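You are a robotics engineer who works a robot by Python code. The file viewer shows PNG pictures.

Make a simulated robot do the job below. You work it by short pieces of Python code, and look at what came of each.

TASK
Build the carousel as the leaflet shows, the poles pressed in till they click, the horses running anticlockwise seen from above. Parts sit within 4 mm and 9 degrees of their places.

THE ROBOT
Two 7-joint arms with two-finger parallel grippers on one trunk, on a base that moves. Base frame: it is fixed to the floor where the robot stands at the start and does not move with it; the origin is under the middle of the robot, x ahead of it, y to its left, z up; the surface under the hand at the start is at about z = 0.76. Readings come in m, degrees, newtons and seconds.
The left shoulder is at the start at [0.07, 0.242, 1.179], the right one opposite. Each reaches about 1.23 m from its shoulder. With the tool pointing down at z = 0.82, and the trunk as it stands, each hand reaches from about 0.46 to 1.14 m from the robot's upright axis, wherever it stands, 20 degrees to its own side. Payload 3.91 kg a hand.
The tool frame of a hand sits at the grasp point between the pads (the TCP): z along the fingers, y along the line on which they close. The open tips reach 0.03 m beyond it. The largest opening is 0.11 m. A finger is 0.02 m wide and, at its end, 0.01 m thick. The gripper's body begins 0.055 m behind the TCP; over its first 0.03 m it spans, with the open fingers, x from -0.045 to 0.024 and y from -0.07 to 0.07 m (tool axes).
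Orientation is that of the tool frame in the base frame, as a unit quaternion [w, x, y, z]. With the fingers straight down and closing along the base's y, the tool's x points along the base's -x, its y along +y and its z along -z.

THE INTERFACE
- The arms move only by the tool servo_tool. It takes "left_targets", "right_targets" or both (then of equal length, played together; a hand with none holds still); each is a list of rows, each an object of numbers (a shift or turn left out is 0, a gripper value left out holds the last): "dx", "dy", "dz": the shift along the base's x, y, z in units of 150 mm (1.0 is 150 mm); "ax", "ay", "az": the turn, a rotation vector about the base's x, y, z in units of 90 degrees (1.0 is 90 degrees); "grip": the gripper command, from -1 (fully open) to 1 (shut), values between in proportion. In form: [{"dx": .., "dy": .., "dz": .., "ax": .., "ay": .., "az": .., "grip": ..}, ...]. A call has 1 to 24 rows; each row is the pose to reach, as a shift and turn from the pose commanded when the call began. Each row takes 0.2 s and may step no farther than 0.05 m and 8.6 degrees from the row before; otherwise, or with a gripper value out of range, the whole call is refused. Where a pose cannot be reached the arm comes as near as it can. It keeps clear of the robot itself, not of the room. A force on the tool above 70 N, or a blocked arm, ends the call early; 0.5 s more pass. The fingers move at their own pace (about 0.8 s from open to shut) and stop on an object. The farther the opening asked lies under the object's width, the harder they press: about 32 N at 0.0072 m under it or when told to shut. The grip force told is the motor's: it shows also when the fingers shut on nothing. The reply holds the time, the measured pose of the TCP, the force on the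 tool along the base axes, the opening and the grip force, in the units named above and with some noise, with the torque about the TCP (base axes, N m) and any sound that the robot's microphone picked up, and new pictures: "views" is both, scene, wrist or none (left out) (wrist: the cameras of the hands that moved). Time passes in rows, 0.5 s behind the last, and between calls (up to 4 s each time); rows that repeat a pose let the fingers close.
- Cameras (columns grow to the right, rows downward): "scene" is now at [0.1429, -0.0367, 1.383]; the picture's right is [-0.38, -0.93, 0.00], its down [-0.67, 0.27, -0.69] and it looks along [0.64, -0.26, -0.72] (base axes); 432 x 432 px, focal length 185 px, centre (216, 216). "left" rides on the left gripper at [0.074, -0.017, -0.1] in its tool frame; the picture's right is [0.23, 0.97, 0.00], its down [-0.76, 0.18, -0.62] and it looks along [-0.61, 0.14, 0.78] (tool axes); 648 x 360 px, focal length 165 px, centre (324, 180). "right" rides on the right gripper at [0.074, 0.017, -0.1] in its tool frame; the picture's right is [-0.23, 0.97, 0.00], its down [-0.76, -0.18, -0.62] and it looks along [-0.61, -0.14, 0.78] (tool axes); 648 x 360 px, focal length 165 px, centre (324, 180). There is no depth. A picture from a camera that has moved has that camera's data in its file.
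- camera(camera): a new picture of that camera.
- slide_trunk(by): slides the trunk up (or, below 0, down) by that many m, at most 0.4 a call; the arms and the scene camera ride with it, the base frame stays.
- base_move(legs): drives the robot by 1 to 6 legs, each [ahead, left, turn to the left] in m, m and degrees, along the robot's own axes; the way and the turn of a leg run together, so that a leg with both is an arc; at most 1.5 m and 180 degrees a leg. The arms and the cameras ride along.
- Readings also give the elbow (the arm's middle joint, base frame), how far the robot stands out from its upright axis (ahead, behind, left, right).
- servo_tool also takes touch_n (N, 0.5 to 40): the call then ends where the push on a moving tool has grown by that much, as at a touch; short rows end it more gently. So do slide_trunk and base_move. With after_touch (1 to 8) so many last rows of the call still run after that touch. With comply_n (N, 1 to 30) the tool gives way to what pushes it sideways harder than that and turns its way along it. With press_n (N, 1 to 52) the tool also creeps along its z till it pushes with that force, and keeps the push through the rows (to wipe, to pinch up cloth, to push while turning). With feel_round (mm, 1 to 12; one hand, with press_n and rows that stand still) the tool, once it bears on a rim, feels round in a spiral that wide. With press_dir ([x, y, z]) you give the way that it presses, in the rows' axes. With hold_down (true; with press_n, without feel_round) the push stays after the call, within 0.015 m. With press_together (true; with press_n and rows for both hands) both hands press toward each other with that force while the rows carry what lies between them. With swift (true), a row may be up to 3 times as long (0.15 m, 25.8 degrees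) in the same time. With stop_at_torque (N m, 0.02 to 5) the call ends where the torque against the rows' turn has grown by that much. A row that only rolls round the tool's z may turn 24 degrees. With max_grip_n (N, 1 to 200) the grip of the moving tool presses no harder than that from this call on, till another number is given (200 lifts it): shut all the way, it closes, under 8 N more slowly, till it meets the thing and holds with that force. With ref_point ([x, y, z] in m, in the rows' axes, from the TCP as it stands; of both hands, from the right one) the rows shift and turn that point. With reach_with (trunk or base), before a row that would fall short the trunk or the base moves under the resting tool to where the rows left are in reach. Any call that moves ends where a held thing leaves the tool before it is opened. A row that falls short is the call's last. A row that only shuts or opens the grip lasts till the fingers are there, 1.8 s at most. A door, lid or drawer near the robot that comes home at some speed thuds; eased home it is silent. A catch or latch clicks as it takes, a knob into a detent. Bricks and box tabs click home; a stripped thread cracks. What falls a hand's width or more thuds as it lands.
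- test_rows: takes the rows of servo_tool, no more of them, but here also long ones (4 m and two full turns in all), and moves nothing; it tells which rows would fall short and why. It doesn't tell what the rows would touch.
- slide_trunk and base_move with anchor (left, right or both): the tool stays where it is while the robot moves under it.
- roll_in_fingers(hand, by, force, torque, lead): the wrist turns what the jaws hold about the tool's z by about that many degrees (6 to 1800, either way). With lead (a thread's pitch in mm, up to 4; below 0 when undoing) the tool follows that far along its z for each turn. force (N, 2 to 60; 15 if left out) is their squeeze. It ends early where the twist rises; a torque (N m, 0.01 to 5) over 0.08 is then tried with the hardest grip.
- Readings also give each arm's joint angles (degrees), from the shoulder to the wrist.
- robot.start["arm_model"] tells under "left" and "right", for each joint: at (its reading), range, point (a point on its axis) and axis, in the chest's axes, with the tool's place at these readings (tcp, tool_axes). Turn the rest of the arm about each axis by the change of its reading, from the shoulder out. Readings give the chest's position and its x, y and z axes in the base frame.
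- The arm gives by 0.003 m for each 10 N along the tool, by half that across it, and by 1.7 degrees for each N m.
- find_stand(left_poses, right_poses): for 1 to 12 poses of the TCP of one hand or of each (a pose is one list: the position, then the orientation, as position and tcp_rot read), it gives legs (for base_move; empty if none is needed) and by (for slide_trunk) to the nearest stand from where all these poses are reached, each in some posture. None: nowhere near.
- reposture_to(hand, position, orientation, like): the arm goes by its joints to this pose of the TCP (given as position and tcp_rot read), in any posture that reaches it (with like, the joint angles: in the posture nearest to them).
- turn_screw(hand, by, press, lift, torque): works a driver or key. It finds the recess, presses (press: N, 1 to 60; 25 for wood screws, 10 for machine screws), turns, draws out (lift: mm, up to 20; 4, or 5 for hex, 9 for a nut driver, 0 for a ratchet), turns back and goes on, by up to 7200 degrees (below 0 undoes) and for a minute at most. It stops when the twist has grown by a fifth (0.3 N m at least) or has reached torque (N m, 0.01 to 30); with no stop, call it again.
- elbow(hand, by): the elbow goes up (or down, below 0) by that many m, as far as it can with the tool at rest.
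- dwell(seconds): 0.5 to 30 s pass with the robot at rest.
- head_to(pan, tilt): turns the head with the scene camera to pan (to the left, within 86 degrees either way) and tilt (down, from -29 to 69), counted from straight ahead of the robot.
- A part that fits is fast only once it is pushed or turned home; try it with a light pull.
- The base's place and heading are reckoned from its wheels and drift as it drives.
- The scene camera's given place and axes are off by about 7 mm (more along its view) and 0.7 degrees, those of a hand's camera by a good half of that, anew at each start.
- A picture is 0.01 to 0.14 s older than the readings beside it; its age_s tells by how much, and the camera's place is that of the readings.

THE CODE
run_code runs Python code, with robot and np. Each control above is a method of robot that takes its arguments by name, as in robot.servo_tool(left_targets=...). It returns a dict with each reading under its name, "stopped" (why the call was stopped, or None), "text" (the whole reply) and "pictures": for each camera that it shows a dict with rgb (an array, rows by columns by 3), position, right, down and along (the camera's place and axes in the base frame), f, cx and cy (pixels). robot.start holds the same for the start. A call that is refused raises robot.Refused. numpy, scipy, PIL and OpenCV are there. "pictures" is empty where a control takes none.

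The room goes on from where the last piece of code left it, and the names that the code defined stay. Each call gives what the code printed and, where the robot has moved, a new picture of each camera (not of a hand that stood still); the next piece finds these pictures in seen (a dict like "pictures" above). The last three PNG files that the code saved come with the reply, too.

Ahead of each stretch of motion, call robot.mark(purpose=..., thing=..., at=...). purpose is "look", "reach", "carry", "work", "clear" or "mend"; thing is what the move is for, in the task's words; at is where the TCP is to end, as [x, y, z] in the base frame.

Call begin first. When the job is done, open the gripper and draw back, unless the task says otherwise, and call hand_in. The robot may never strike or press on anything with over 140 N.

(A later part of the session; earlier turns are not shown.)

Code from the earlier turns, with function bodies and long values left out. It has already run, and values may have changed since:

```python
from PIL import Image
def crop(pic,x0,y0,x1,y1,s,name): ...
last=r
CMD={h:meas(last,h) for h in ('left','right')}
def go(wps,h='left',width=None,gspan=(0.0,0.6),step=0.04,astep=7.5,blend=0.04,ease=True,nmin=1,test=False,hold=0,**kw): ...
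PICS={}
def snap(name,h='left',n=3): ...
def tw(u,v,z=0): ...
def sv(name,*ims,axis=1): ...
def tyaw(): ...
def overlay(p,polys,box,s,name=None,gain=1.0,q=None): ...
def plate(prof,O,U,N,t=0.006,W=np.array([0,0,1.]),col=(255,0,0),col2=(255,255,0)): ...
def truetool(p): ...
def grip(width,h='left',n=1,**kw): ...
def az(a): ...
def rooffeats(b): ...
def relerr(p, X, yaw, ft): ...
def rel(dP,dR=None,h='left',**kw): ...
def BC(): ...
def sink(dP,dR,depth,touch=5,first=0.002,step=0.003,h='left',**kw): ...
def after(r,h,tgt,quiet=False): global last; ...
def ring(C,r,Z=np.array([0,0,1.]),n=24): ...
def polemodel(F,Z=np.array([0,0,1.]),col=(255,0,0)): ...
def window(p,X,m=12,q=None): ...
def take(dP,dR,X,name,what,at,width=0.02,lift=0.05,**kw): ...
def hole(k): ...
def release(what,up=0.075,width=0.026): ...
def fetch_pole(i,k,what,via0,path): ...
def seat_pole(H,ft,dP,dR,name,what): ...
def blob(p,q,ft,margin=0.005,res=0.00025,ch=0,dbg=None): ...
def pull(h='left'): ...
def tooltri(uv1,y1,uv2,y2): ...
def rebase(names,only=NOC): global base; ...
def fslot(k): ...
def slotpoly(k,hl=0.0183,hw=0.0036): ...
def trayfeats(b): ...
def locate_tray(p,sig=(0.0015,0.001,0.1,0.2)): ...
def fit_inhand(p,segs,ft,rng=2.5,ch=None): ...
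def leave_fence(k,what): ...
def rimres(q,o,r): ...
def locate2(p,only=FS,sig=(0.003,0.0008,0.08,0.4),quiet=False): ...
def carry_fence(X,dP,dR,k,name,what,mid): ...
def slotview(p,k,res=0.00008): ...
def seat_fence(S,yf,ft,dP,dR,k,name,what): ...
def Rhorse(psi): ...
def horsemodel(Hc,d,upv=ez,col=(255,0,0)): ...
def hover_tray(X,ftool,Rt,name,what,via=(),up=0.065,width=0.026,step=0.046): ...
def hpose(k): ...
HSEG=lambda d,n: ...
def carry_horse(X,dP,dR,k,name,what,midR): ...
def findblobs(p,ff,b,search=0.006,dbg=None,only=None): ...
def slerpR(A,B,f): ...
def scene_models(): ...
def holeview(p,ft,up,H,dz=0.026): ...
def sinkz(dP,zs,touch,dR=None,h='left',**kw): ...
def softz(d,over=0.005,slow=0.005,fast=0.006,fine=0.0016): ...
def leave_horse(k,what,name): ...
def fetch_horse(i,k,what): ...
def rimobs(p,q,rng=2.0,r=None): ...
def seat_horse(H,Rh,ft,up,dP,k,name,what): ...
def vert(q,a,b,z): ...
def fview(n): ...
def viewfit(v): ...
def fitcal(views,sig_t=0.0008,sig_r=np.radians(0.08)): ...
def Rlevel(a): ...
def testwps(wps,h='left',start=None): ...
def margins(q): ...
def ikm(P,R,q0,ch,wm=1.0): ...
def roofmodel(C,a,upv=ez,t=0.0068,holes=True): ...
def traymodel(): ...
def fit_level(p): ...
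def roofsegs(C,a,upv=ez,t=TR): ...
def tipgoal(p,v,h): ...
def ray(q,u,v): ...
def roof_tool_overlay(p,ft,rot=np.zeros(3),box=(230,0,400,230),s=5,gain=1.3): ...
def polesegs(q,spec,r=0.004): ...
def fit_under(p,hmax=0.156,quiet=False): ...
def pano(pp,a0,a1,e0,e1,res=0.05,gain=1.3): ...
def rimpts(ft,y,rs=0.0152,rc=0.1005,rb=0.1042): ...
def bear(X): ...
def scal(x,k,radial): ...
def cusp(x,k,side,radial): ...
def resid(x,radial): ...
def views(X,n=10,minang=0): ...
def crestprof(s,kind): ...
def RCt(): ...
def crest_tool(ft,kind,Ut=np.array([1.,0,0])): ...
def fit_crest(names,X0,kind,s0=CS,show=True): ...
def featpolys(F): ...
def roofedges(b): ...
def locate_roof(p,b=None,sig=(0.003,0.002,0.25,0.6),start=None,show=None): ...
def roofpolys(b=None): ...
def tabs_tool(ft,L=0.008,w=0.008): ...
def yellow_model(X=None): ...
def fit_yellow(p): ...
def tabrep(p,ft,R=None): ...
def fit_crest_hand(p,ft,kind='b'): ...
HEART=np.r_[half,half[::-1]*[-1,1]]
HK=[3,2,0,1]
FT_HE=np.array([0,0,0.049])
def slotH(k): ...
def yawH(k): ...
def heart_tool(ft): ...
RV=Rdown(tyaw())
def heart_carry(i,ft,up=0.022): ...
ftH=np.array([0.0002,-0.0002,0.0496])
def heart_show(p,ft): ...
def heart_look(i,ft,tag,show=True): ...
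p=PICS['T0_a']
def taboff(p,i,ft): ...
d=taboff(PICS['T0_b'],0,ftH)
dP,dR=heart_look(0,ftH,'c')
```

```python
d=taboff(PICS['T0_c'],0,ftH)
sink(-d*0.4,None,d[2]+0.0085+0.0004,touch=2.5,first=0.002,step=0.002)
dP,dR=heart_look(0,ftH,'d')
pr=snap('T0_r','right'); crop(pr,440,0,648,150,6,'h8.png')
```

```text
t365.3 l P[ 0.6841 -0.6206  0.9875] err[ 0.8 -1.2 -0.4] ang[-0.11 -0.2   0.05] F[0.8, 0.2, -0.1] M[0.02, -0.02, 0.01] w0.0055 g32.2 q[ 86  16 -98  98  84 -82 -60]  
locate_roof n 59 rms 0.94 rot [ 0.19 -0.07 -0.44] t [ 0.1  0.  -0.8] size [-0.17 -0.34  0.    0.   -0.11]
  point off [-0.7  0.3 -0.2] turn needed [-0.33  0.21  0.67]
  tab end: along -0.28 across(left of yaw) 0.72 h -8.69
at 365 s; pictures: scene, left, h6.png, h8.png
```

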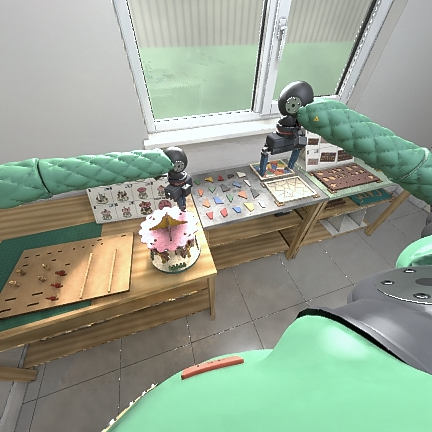

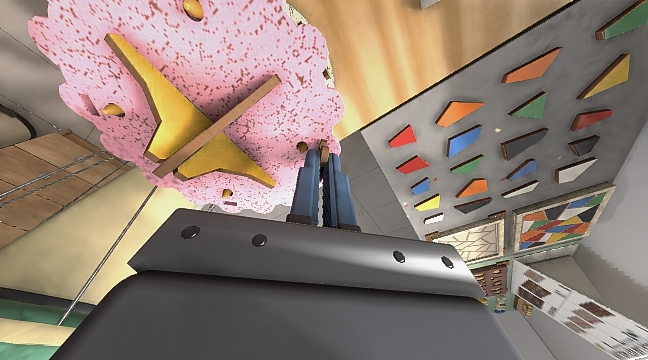

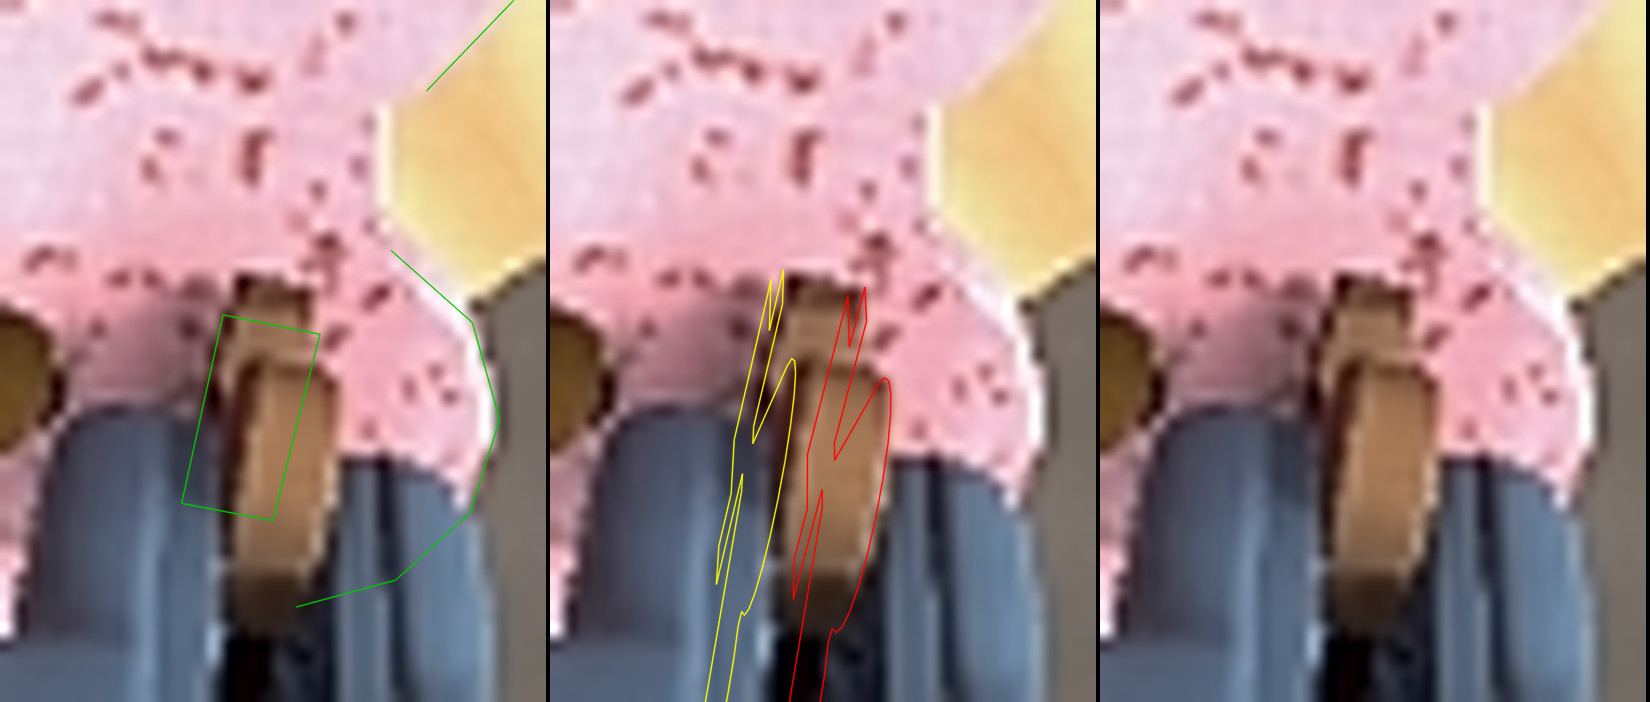

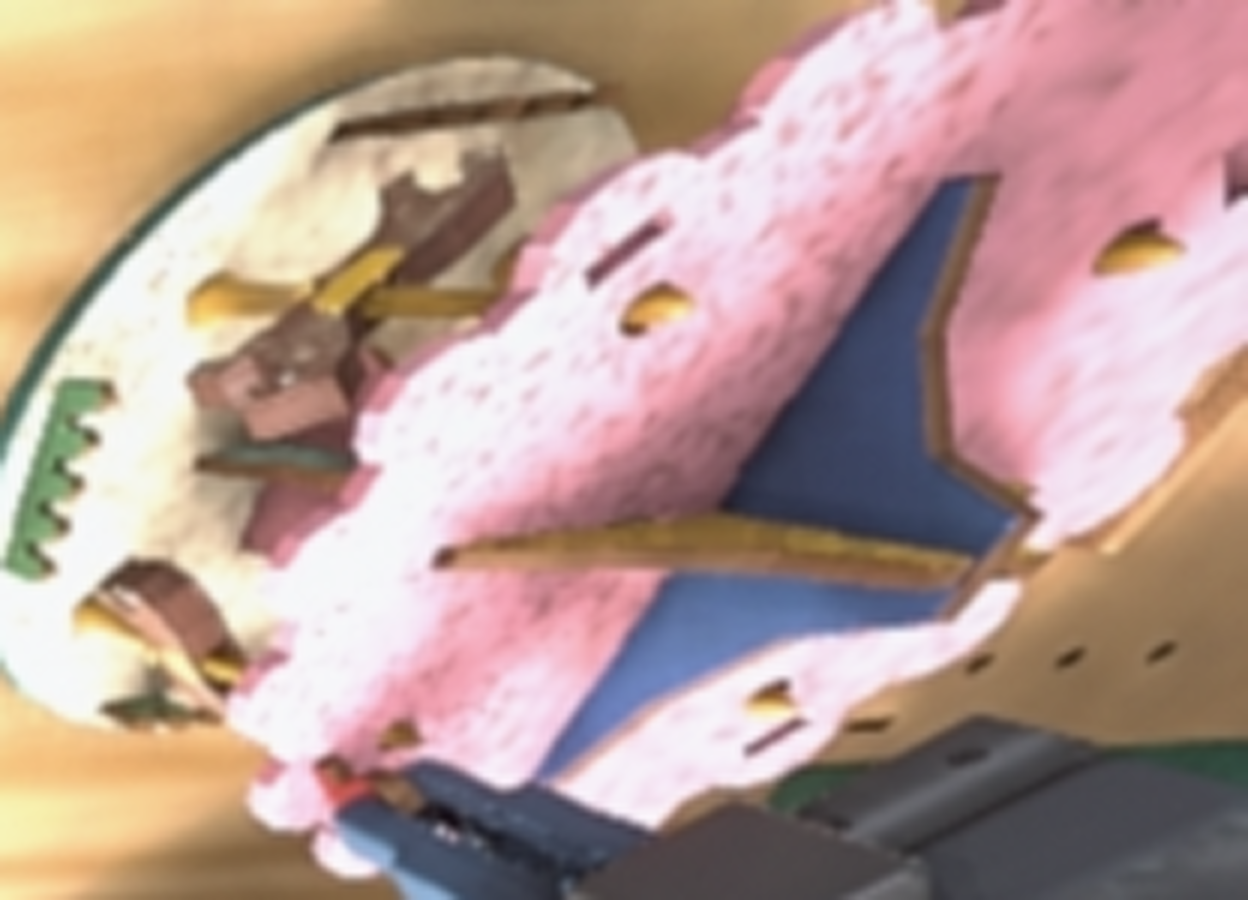

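```python
HX=[tw(0.2147,v,0) for v in (0.1247,0.2745,0.1747,0.2245)]
def heart_release(i):
    P0,R0=CMD['left']
    robot.mark(purpose='clear',thing='heart %d'%(i+1),at=(P0+[0,0,0.04]).round(3).tolist())
    grip(0.013)
    go([(P0+[0,0,0.04],None)],step=0.025,width=0.022,gspan=(0.3,1.0))
    return snap('T%d_z'%i)
def heart_fetch(i,via):
    dP,dR=hover_tray(HX[i],FT_HE,tyaw(),'T%d_h'%i,'heart %d'%(i+1),via=via,up=0.05,width=0.022)
    assert np.abs(dP[:2]).max()<0.005
    ft,up=take(dP,dR,HX[i],'T%d_g'%i,'heart %d'%(i+1),slotH(HK[i])+[0,0,0.049],width=0.016)
    assert 0.004<last['left_width']<0.007
    rel([0,0,0.03],step=0.015); assert 0.004<last['left_width']<0.007
    ft[1]=-0.0002
    return ft
pz=heart_release(0); Image.fromarray(overlay(pz,[],(200,40,400,200),6)).save('h9.png')
P0,R0=CMD['left']
ftH=heart_fetch(1,[(np.array([0.68,-0.45,1.045]),slerpR(R0,RV,0.3)),(np.array([0.62,-0.28,1.0]),slerpR(R0,RV,0.8))])
dP,dR=heart_carry(1,ftH)
```

```text
t366.1 l P[ 0.6837 -0.6207  0.9873] err[ 0.4 -1.3 -0.6] ang[ 0.   -0.16  0.05] F[0.0, 0.0, 0.7] M[0.0, -0.01, -0.02] w0.0130 g0.0 q[ 86  16 -98  98  84 -82 -60]  
t367.2 l P[ 0.6825 -0.6192  1.0281] err[-0.8  0.2  0.2] ang[-0.18  0.02  0.16] F[-0.2, 0.5, -1.1] M[0.05, -0.03, -0.01] w0.0224 g0.1 q[ 88  16 -96  99  87 -84 -60]  
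t371.1 l P[ 0.5758 -0.0715  0.8763] err[ 0.1 -0.8 -0.9] ang[-0.24  0.1   0.09] F[-0.2, -0.1, 0.1] M[-0.04, -0.01, 0.0] w0.0224 g0.0 q[  79   72 -105  118   75  -69  -50]  
locate_tray 69 21 0 9 rms 0.91 rot [-0.06  0.09 -0.1 ] t [1.7 0.5 0.8]
  point off [ 0.5 -0.5 51.2] turn needed [ 0.1  -0.29  0.02]
t372.2 l P[ 0.5755 -0.0711  0.826 ] err[ 0.5 -0.8  0. ] ang[0.12 0.02 0.24] F[0.7, 0.2, -0.1] M[-0.02, 0.02, 0.01] w0.0164 g0.0 q[  75   70 -106  115   71  -66  -49]  
t373.0 l P[ 0.5755 -0.071   0.8262] err[ 0.5 -0.7  0.2] ang[0.12 0.02 0.24] F[0.0, 0.8, 0.4] M[0.0, -0.02, 0.01] w0.0055 g32.1 q[  75   70 -106  115   71  -66  -49]  
locate_tray 49 15 0 6 rms 0.95 rot [-0.01  0.06 -0.12] t [1.4 0.9 1.9]
seated foot in tool [ 0.0005 -0.0005  0.0488] U [-1.0e+00  3.0e-04 -3.9e-03] up [ 0.0039  0.0018 -1.    ]
t374.4 l P[ 0.576  -0.0719  0.8575] err[ 1.  -1.6  1.5] ang[0.12 0.02 0.24] F[0.8, -0.5, 0.3] M[0.01, -0.02, -0.01] w0.0052 g32.4 q[  78   71 -106  117   73  -68  -50]  
t378.7 l P[ 0.5501 -0.6035  1.008 ] err[ 2.3  0.5 -1. ] ang[ 0.11 -0.31 -0.25] F[0.3, 0.0, -0.6] M[-0.04, 0.02, 0.01] w0.0052 g31.5 q[ 84  20 -95 116  81 -86  45]  
locate_roof n 72 rms 0.55 rot [ 0.09  0.18 -0.16] t [ 0.5 -0.3 -0.9] size [ 0.19 -0.37  0.    0.   -0.07]
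  point off [ 2.7  0.6 20.9] turn needed [-0.21  0.19  0.4 ]
  tab end: along -1.18 across(left of yaw) -2.58 h 12.36
at 379 s; pictures: scene, left, h9.png, h6.png
```

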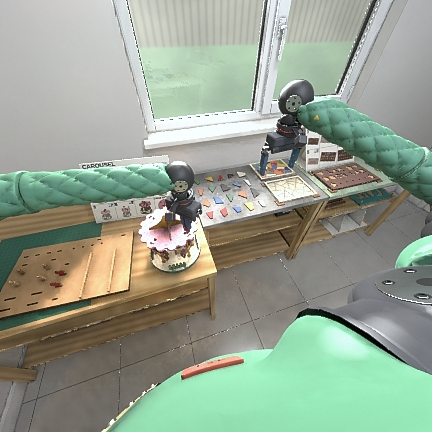

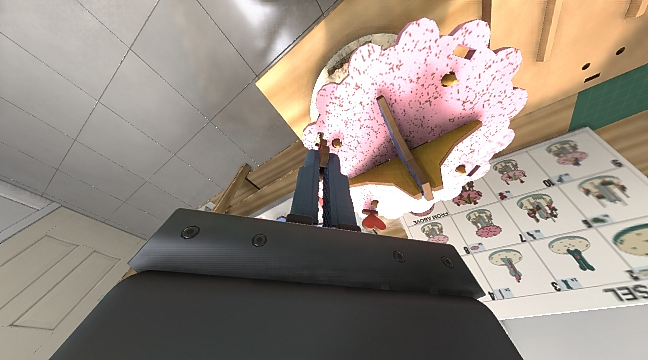

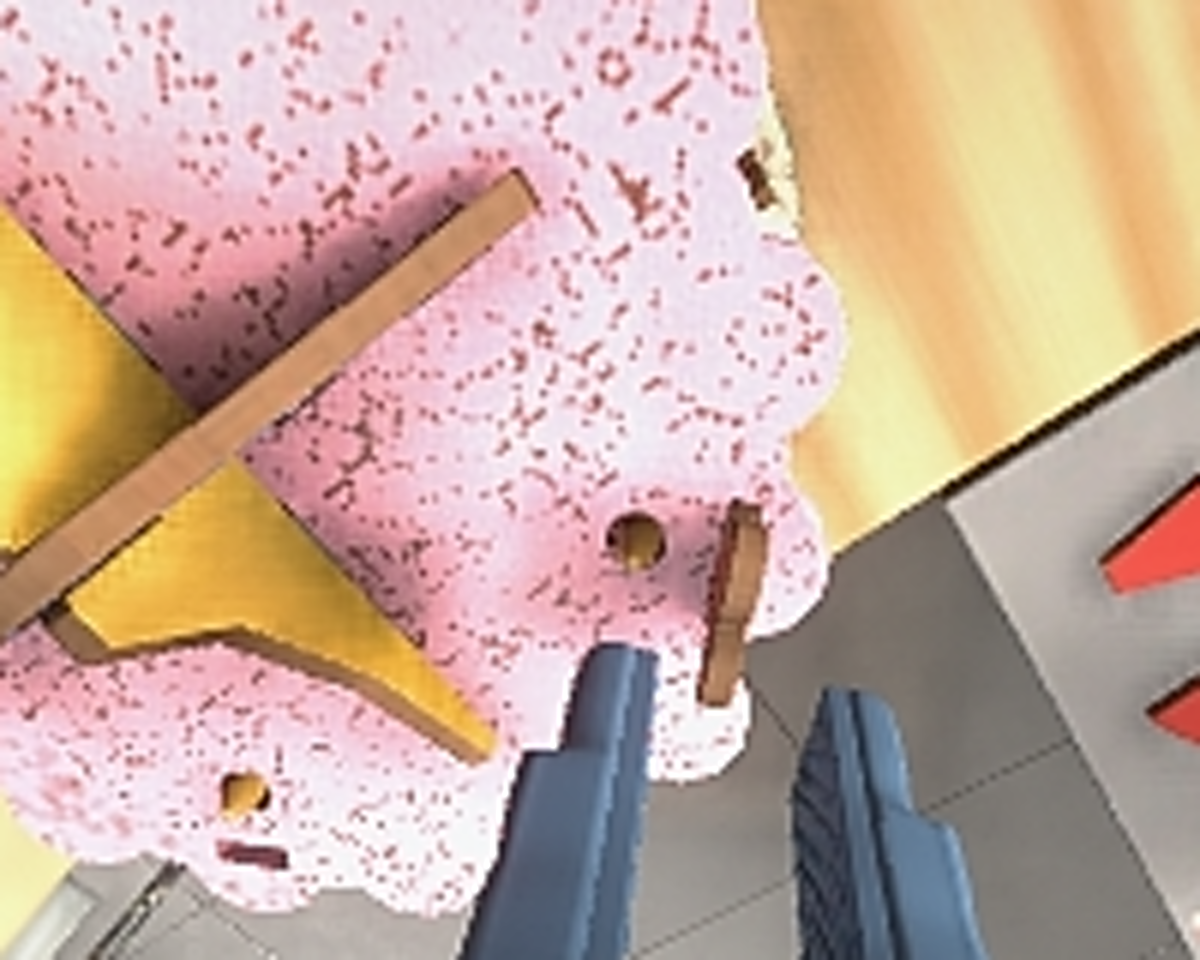

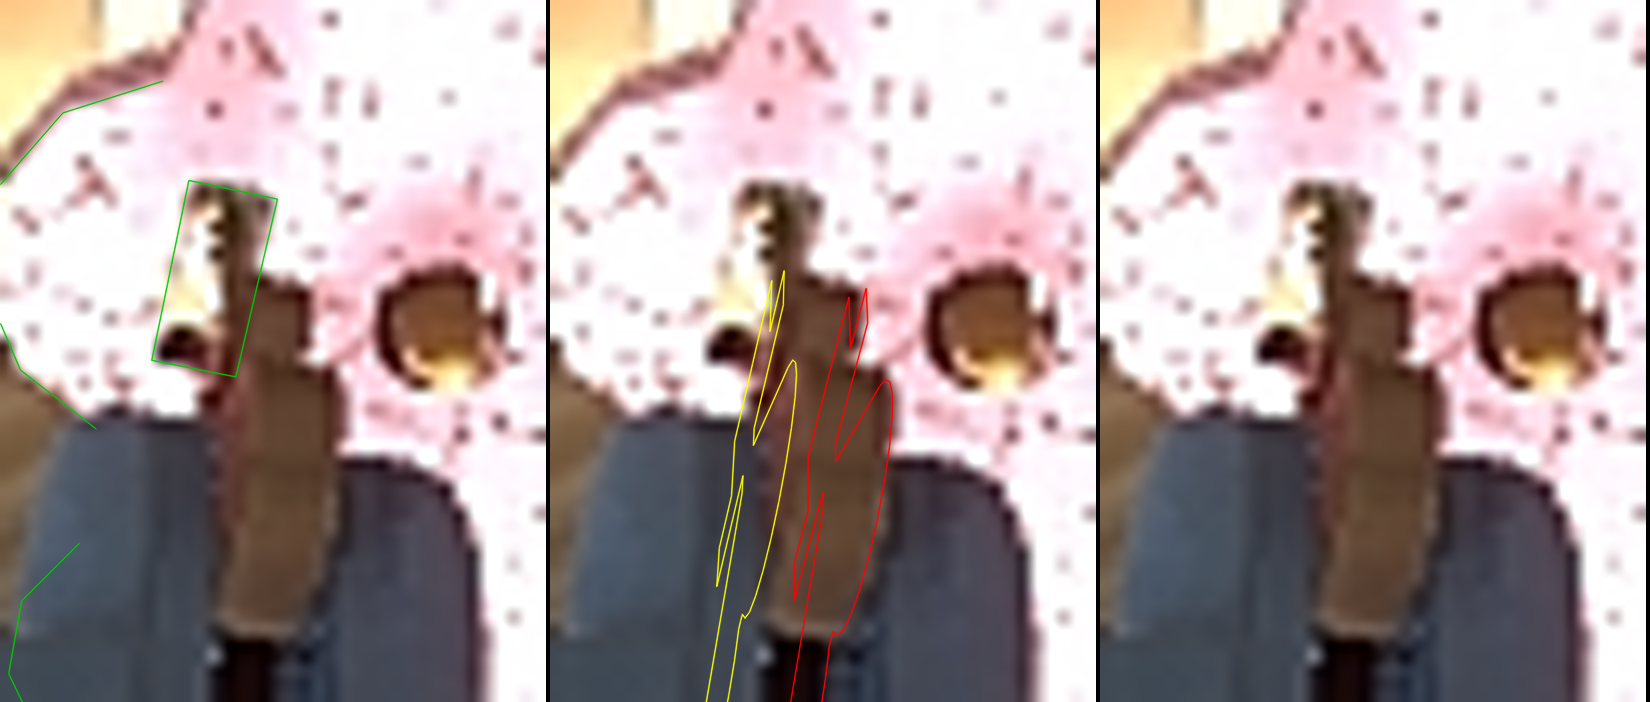

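```python
ftH[0]=0.0006
d=taboff(PICS['T1_a'],1,ftH)
sink(-d*0.9,None,d[2]-0.0025,touch=2.5,first=0.002,step=0.003)
dP,dR=heart_look(1,ftH,'b')
```

```text
t379.8 l P[ 0.547  -0.6038  0.998 ] err[ 1.6  0.9 -1.2] ang[ 0.11 -0.31 -0.25] F[0.2, 0.1, -0.8] M[0.05, 0.0, -0.04] w0.0052 g31.7 q[ 84  19 -96 116  80 -86  45]  
locate_roof n 71 rms 0.7 rot [-0.09  0.1  -0.23] t [ 0.7 -0.6 -0. ] size [ 0.2  -0.42  0.    0.   -0.04]
  point off [-0.6  0.8 10.8] turn needed [-0.21  0.15  0.44]
  tab end: along 0.97 across(left of yaw) -0.06 h 2.31
at 380 s; pictures: scene, left, h6.png
```

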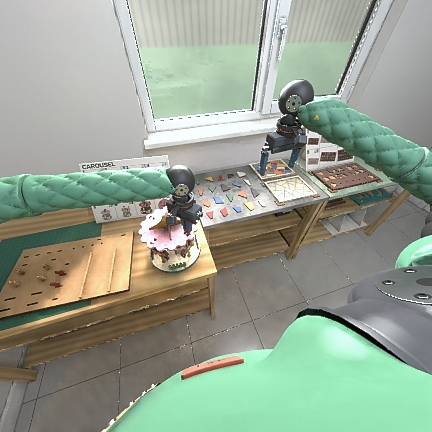

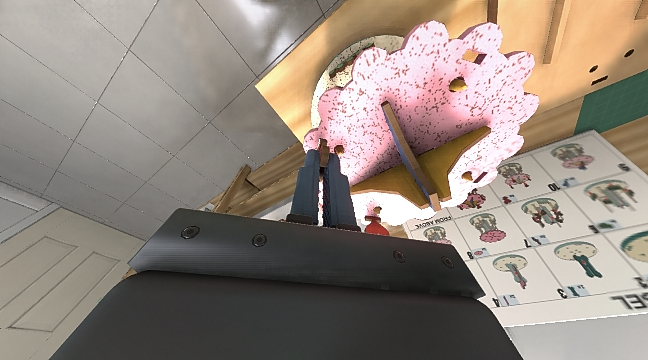

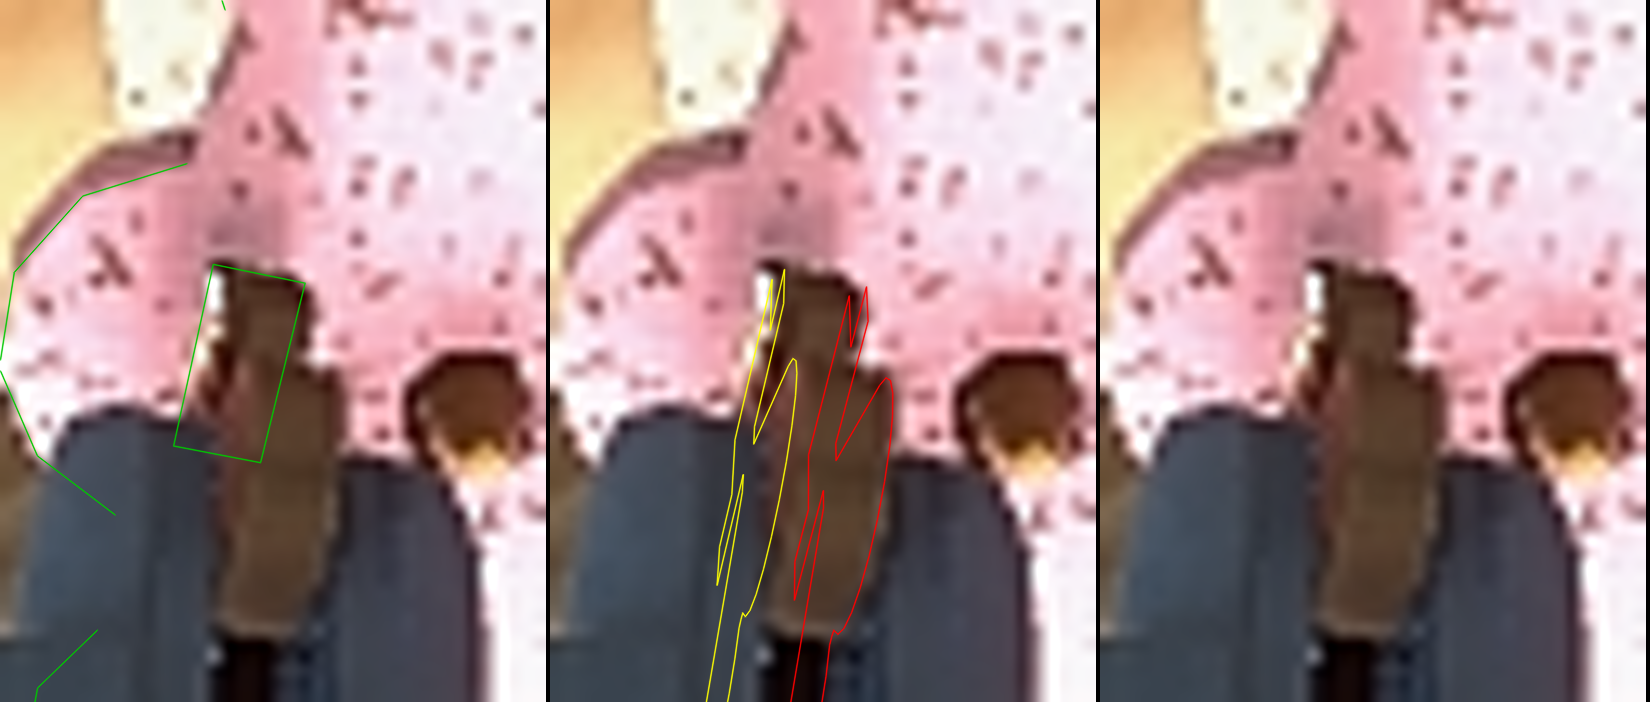

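```python
def heart_in(i,ft,tag0,gain=1.1):
    d=taboff(PICS['T%d_%s'%(i,tag0)],i,ft)
    r=sink(-d*gain,None,d[2]+0.003,touch=2.5,first=0.0002,step=0.0015)
    tag=tag0+'c'; heart_look(i,ft,tag); d=taboff(PICS['T%d_%s'%(i,tag)],i,ft)
    if r['stopped'] or d[2]>-0.0014: print('NOT IN'); return False
    sink(-d*0.4,None,d[2]+0.0085+0.0004,touch=2.5,first=0.002,step=0.002)
    heart_look(i,ft,'d'); return True
ok=heart_in(1,ftH,'b')
pr=snap('T1_r','right'); crop(pr,440,0,648,150,6,'h8.png')
```

```text
t381.1 l P[ 0.5476 -0.606   0.9935] err[ 1.6 -0.4 -0.3] ang[ 0.11 -0.31 -0.25] F[-0.4, -0.4, 0.8] M[0.02, 0.07, 0.01] w0.0052 g32.3 q[ 83  19 -96 116  80 -86  45]  
locate_roof n 69 rms 0.96 rot [-0.84  1.29 -0.2 ] t [4.4 2.6 2.5] size [ 0.17 -0.49  0.    0.   -0.05]
  point off [-0.3  0.2  7.3] turn needed [ 0.69 -1.06  0.48]
  tab end: along 0.38 across(left of yaw) 0.30 h -1.19
NOT IN
at 381 s; pictures: scene, left, h6.png, h8.png
```

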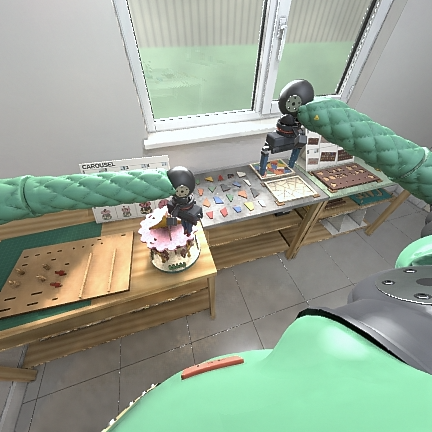

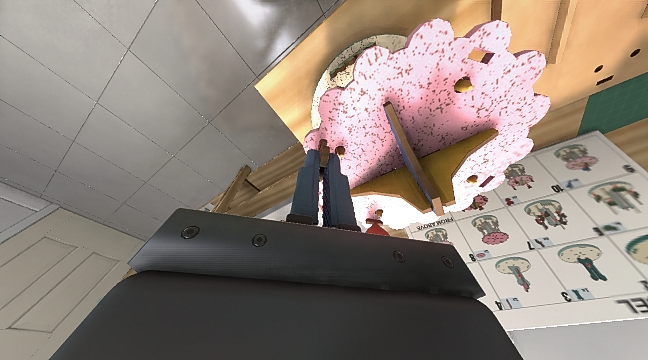

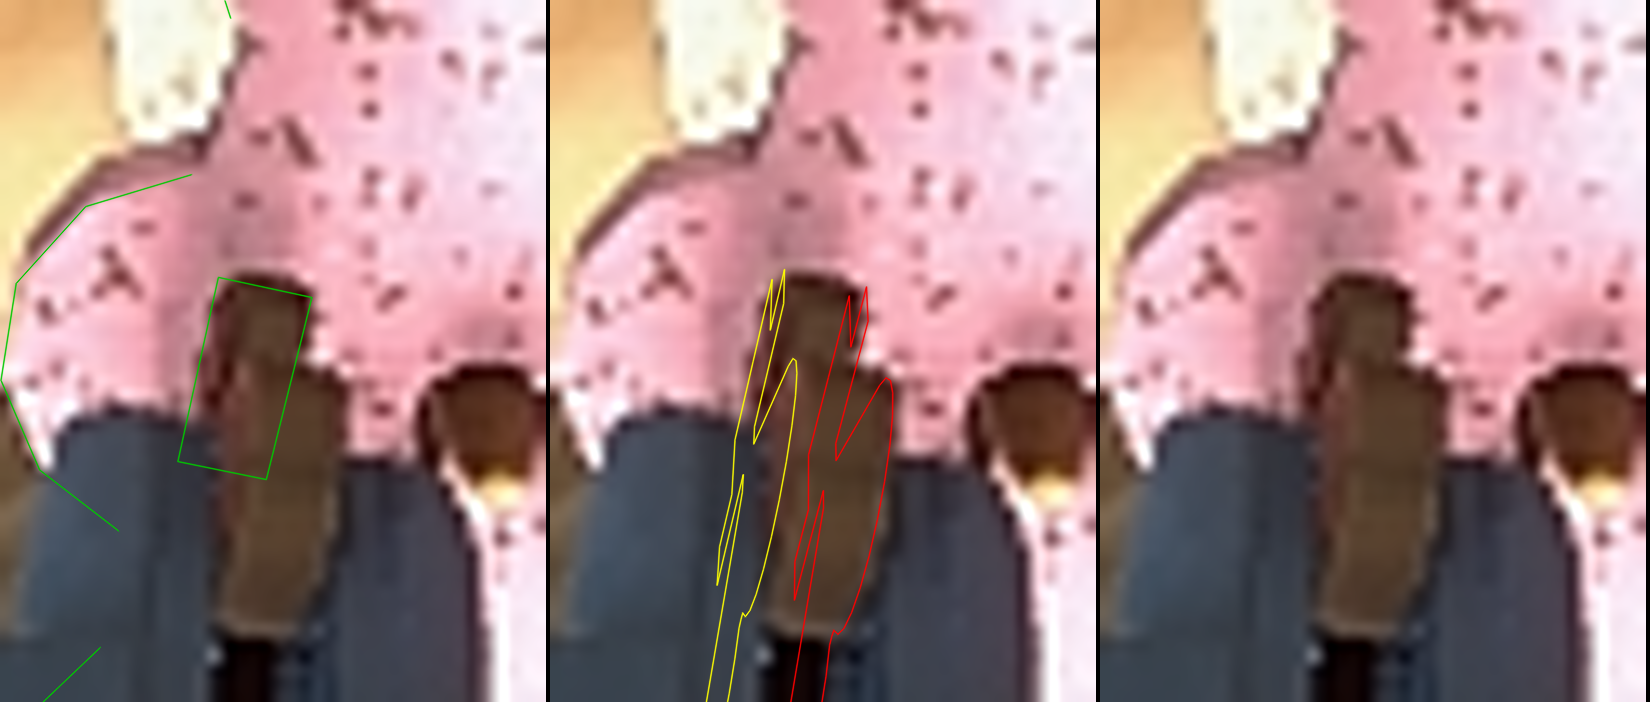

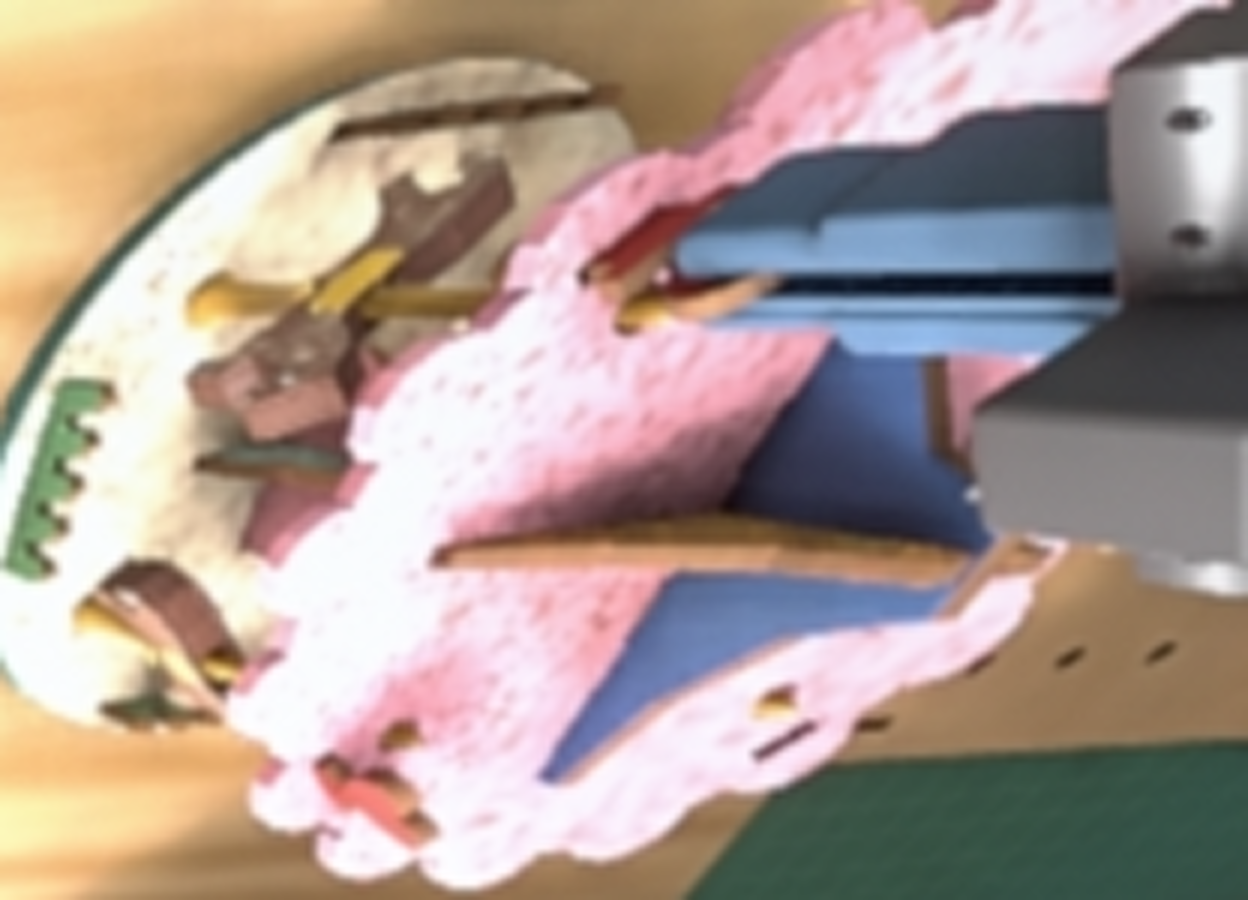

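```python
p=PICS['T1_bc']; locate_roof(p,sig=(0.006,0.005,2.0,0.6),start=p['extra'])
d=taboff(p,1,ftH); a=np.radians(yawH(2)); print(d*1000,'along',d@az(a)*1000,'across',d@az(a+np.pi/2)*1000)
heart_show(p,ftH)
```

```text
locate_roof n 70 rms 0.62 rot [-0.95  1.42 -0.15] t [4.7 2.7 3.1] size [ 0.17 -0.48  0.    0.   -0.06]
[-0.43420082 -0.0167157  -0.63308638] along 0.255977256457544 across 0.3511202264808152
at 381 s; pictures: h6.png
```

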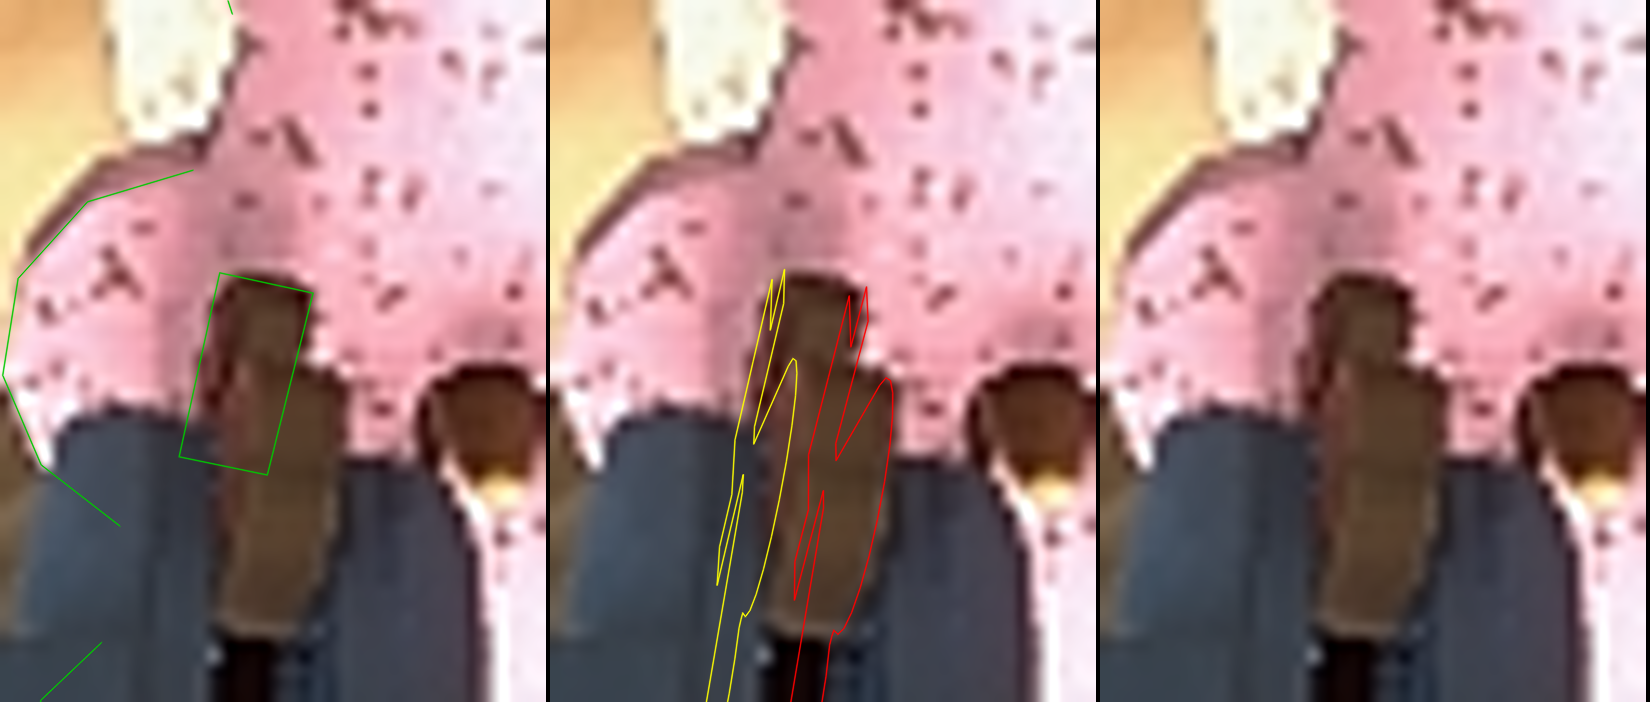

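```python
robot.mark(purpose='mend',thing='heart 2',at=(slotH(2)+[0,0,0.049]).round(3).tolist())
a=np.radians(yawH(2))
rel(az(a+np.pi/2)*(-0.0011)+az(a)*(-0.0003),step=0.0006)
p=snap('T1_e'); locate_roof(p,sig=(0.006,0.005,2.0,0.6),start=PICS['T1_bc']['extra']*0.5)
d=taboff(p,1,ftH); print(d*1000,'along',d@az(a)*1000,'across',d@az(a+np.pi/2)*1000)
heart_show(p,ftH)
```

```text
t382.0 l P[ 0.5469 -0.6035  0.9918] err[-0.1  1.6 -2. ] ang[ 0.11 -0.31 -0.25] F[0.6, 0.4, 0.1] M[-0.01, -0.01, 0.02] w0.0052 g32.3 q[ 83  19 -96 116  80 -86  45]  
locate_roof n 70 rms 0.73 rot [0.12 0.17 0.07] t [0.6 0.1 0.1] size [ 0.19 -0.46  0.    0.   -0.06]
[ 0.31750619 -0.00340121 -3.20716984] along -0.1994435634481605 across -0.24707087206043987
at 382 s; pictures: scene, h6.png
```

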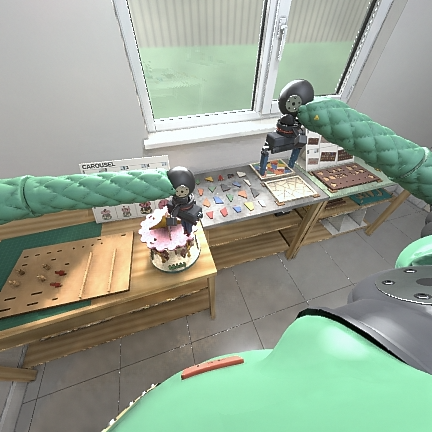

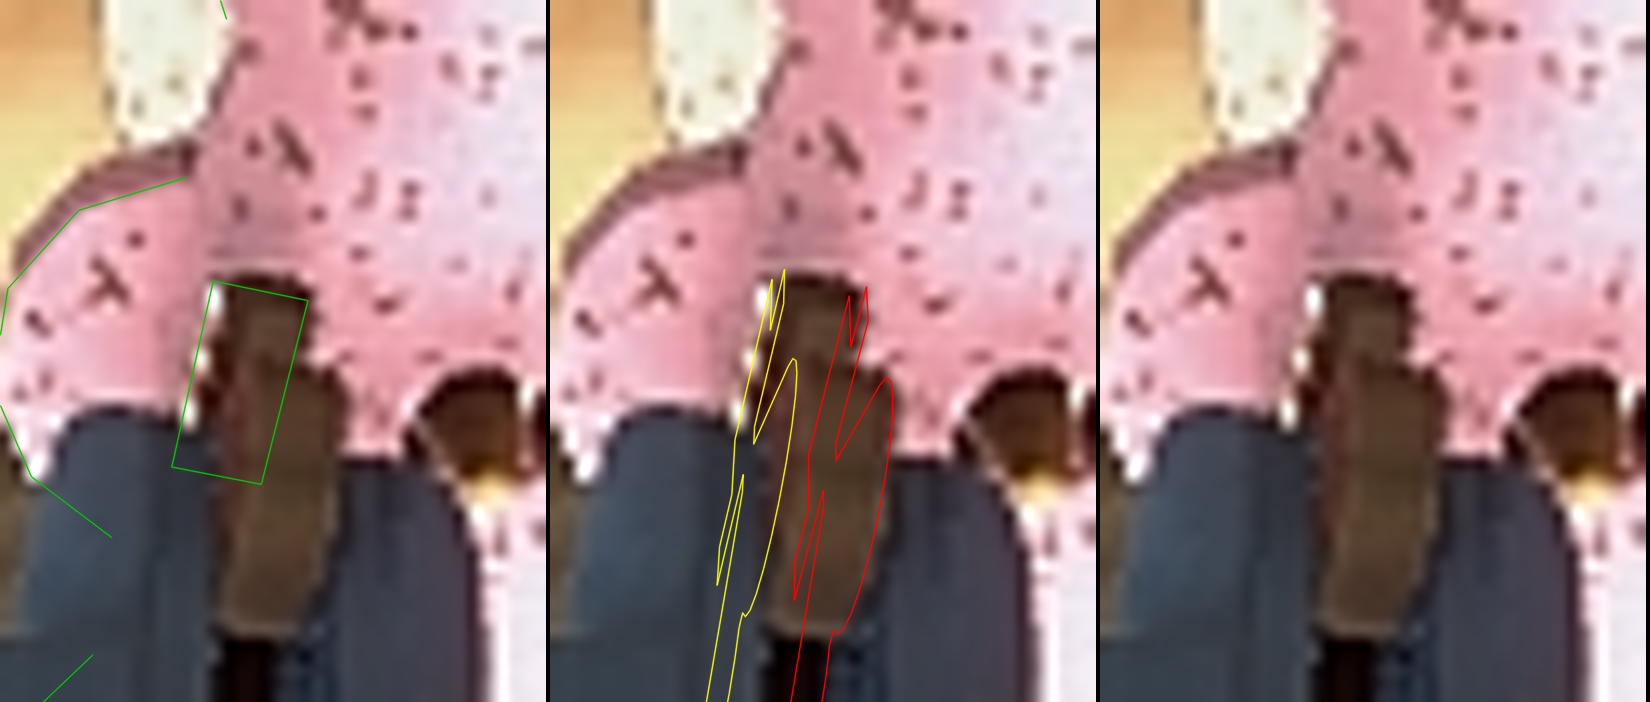

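```python
robot.mark(purpose='carry',thing='heart 2',at=(slotH(2)+[0,0,0.049]).round(3).tolist())
sink([0,0,0],None,d[2]+0.0085+0.0007,touch=2.5,first=0.002,step=0.002)
dP,dR=heart_look(1,ftH,'d')
pr=snap('T1_r','right'); crop(pr,440,0,648,150,6,'h8.png')
```

```text
t383.0 l P[ 0.5476 -0.605   0.9867] err[ 0.6  0.1 -1.2] ang[ 0.16 -0.2  -0.25] F[-0.2, -0.4, 0.6] M[0.02, 0.01, 0.0] w0.0052 g31.8 q[ 83  19 -96 116  79 -85  45]  
locate_roof n 70 rms 0.55 rot [-0.09  0.31 -0.11] t [0.5 1.1 1.1] size [ 0.19 -0.41  0.    0.   -0.06]
  point off [ 0.5 -0.1 -0.7] turn needed [-0.06 -0.06  0.43]
  tab end: along -0.39 across(left of yaw) -0.34 h -9.18
at 383 s; pictures: scene, left, h6.png, h8.png
```

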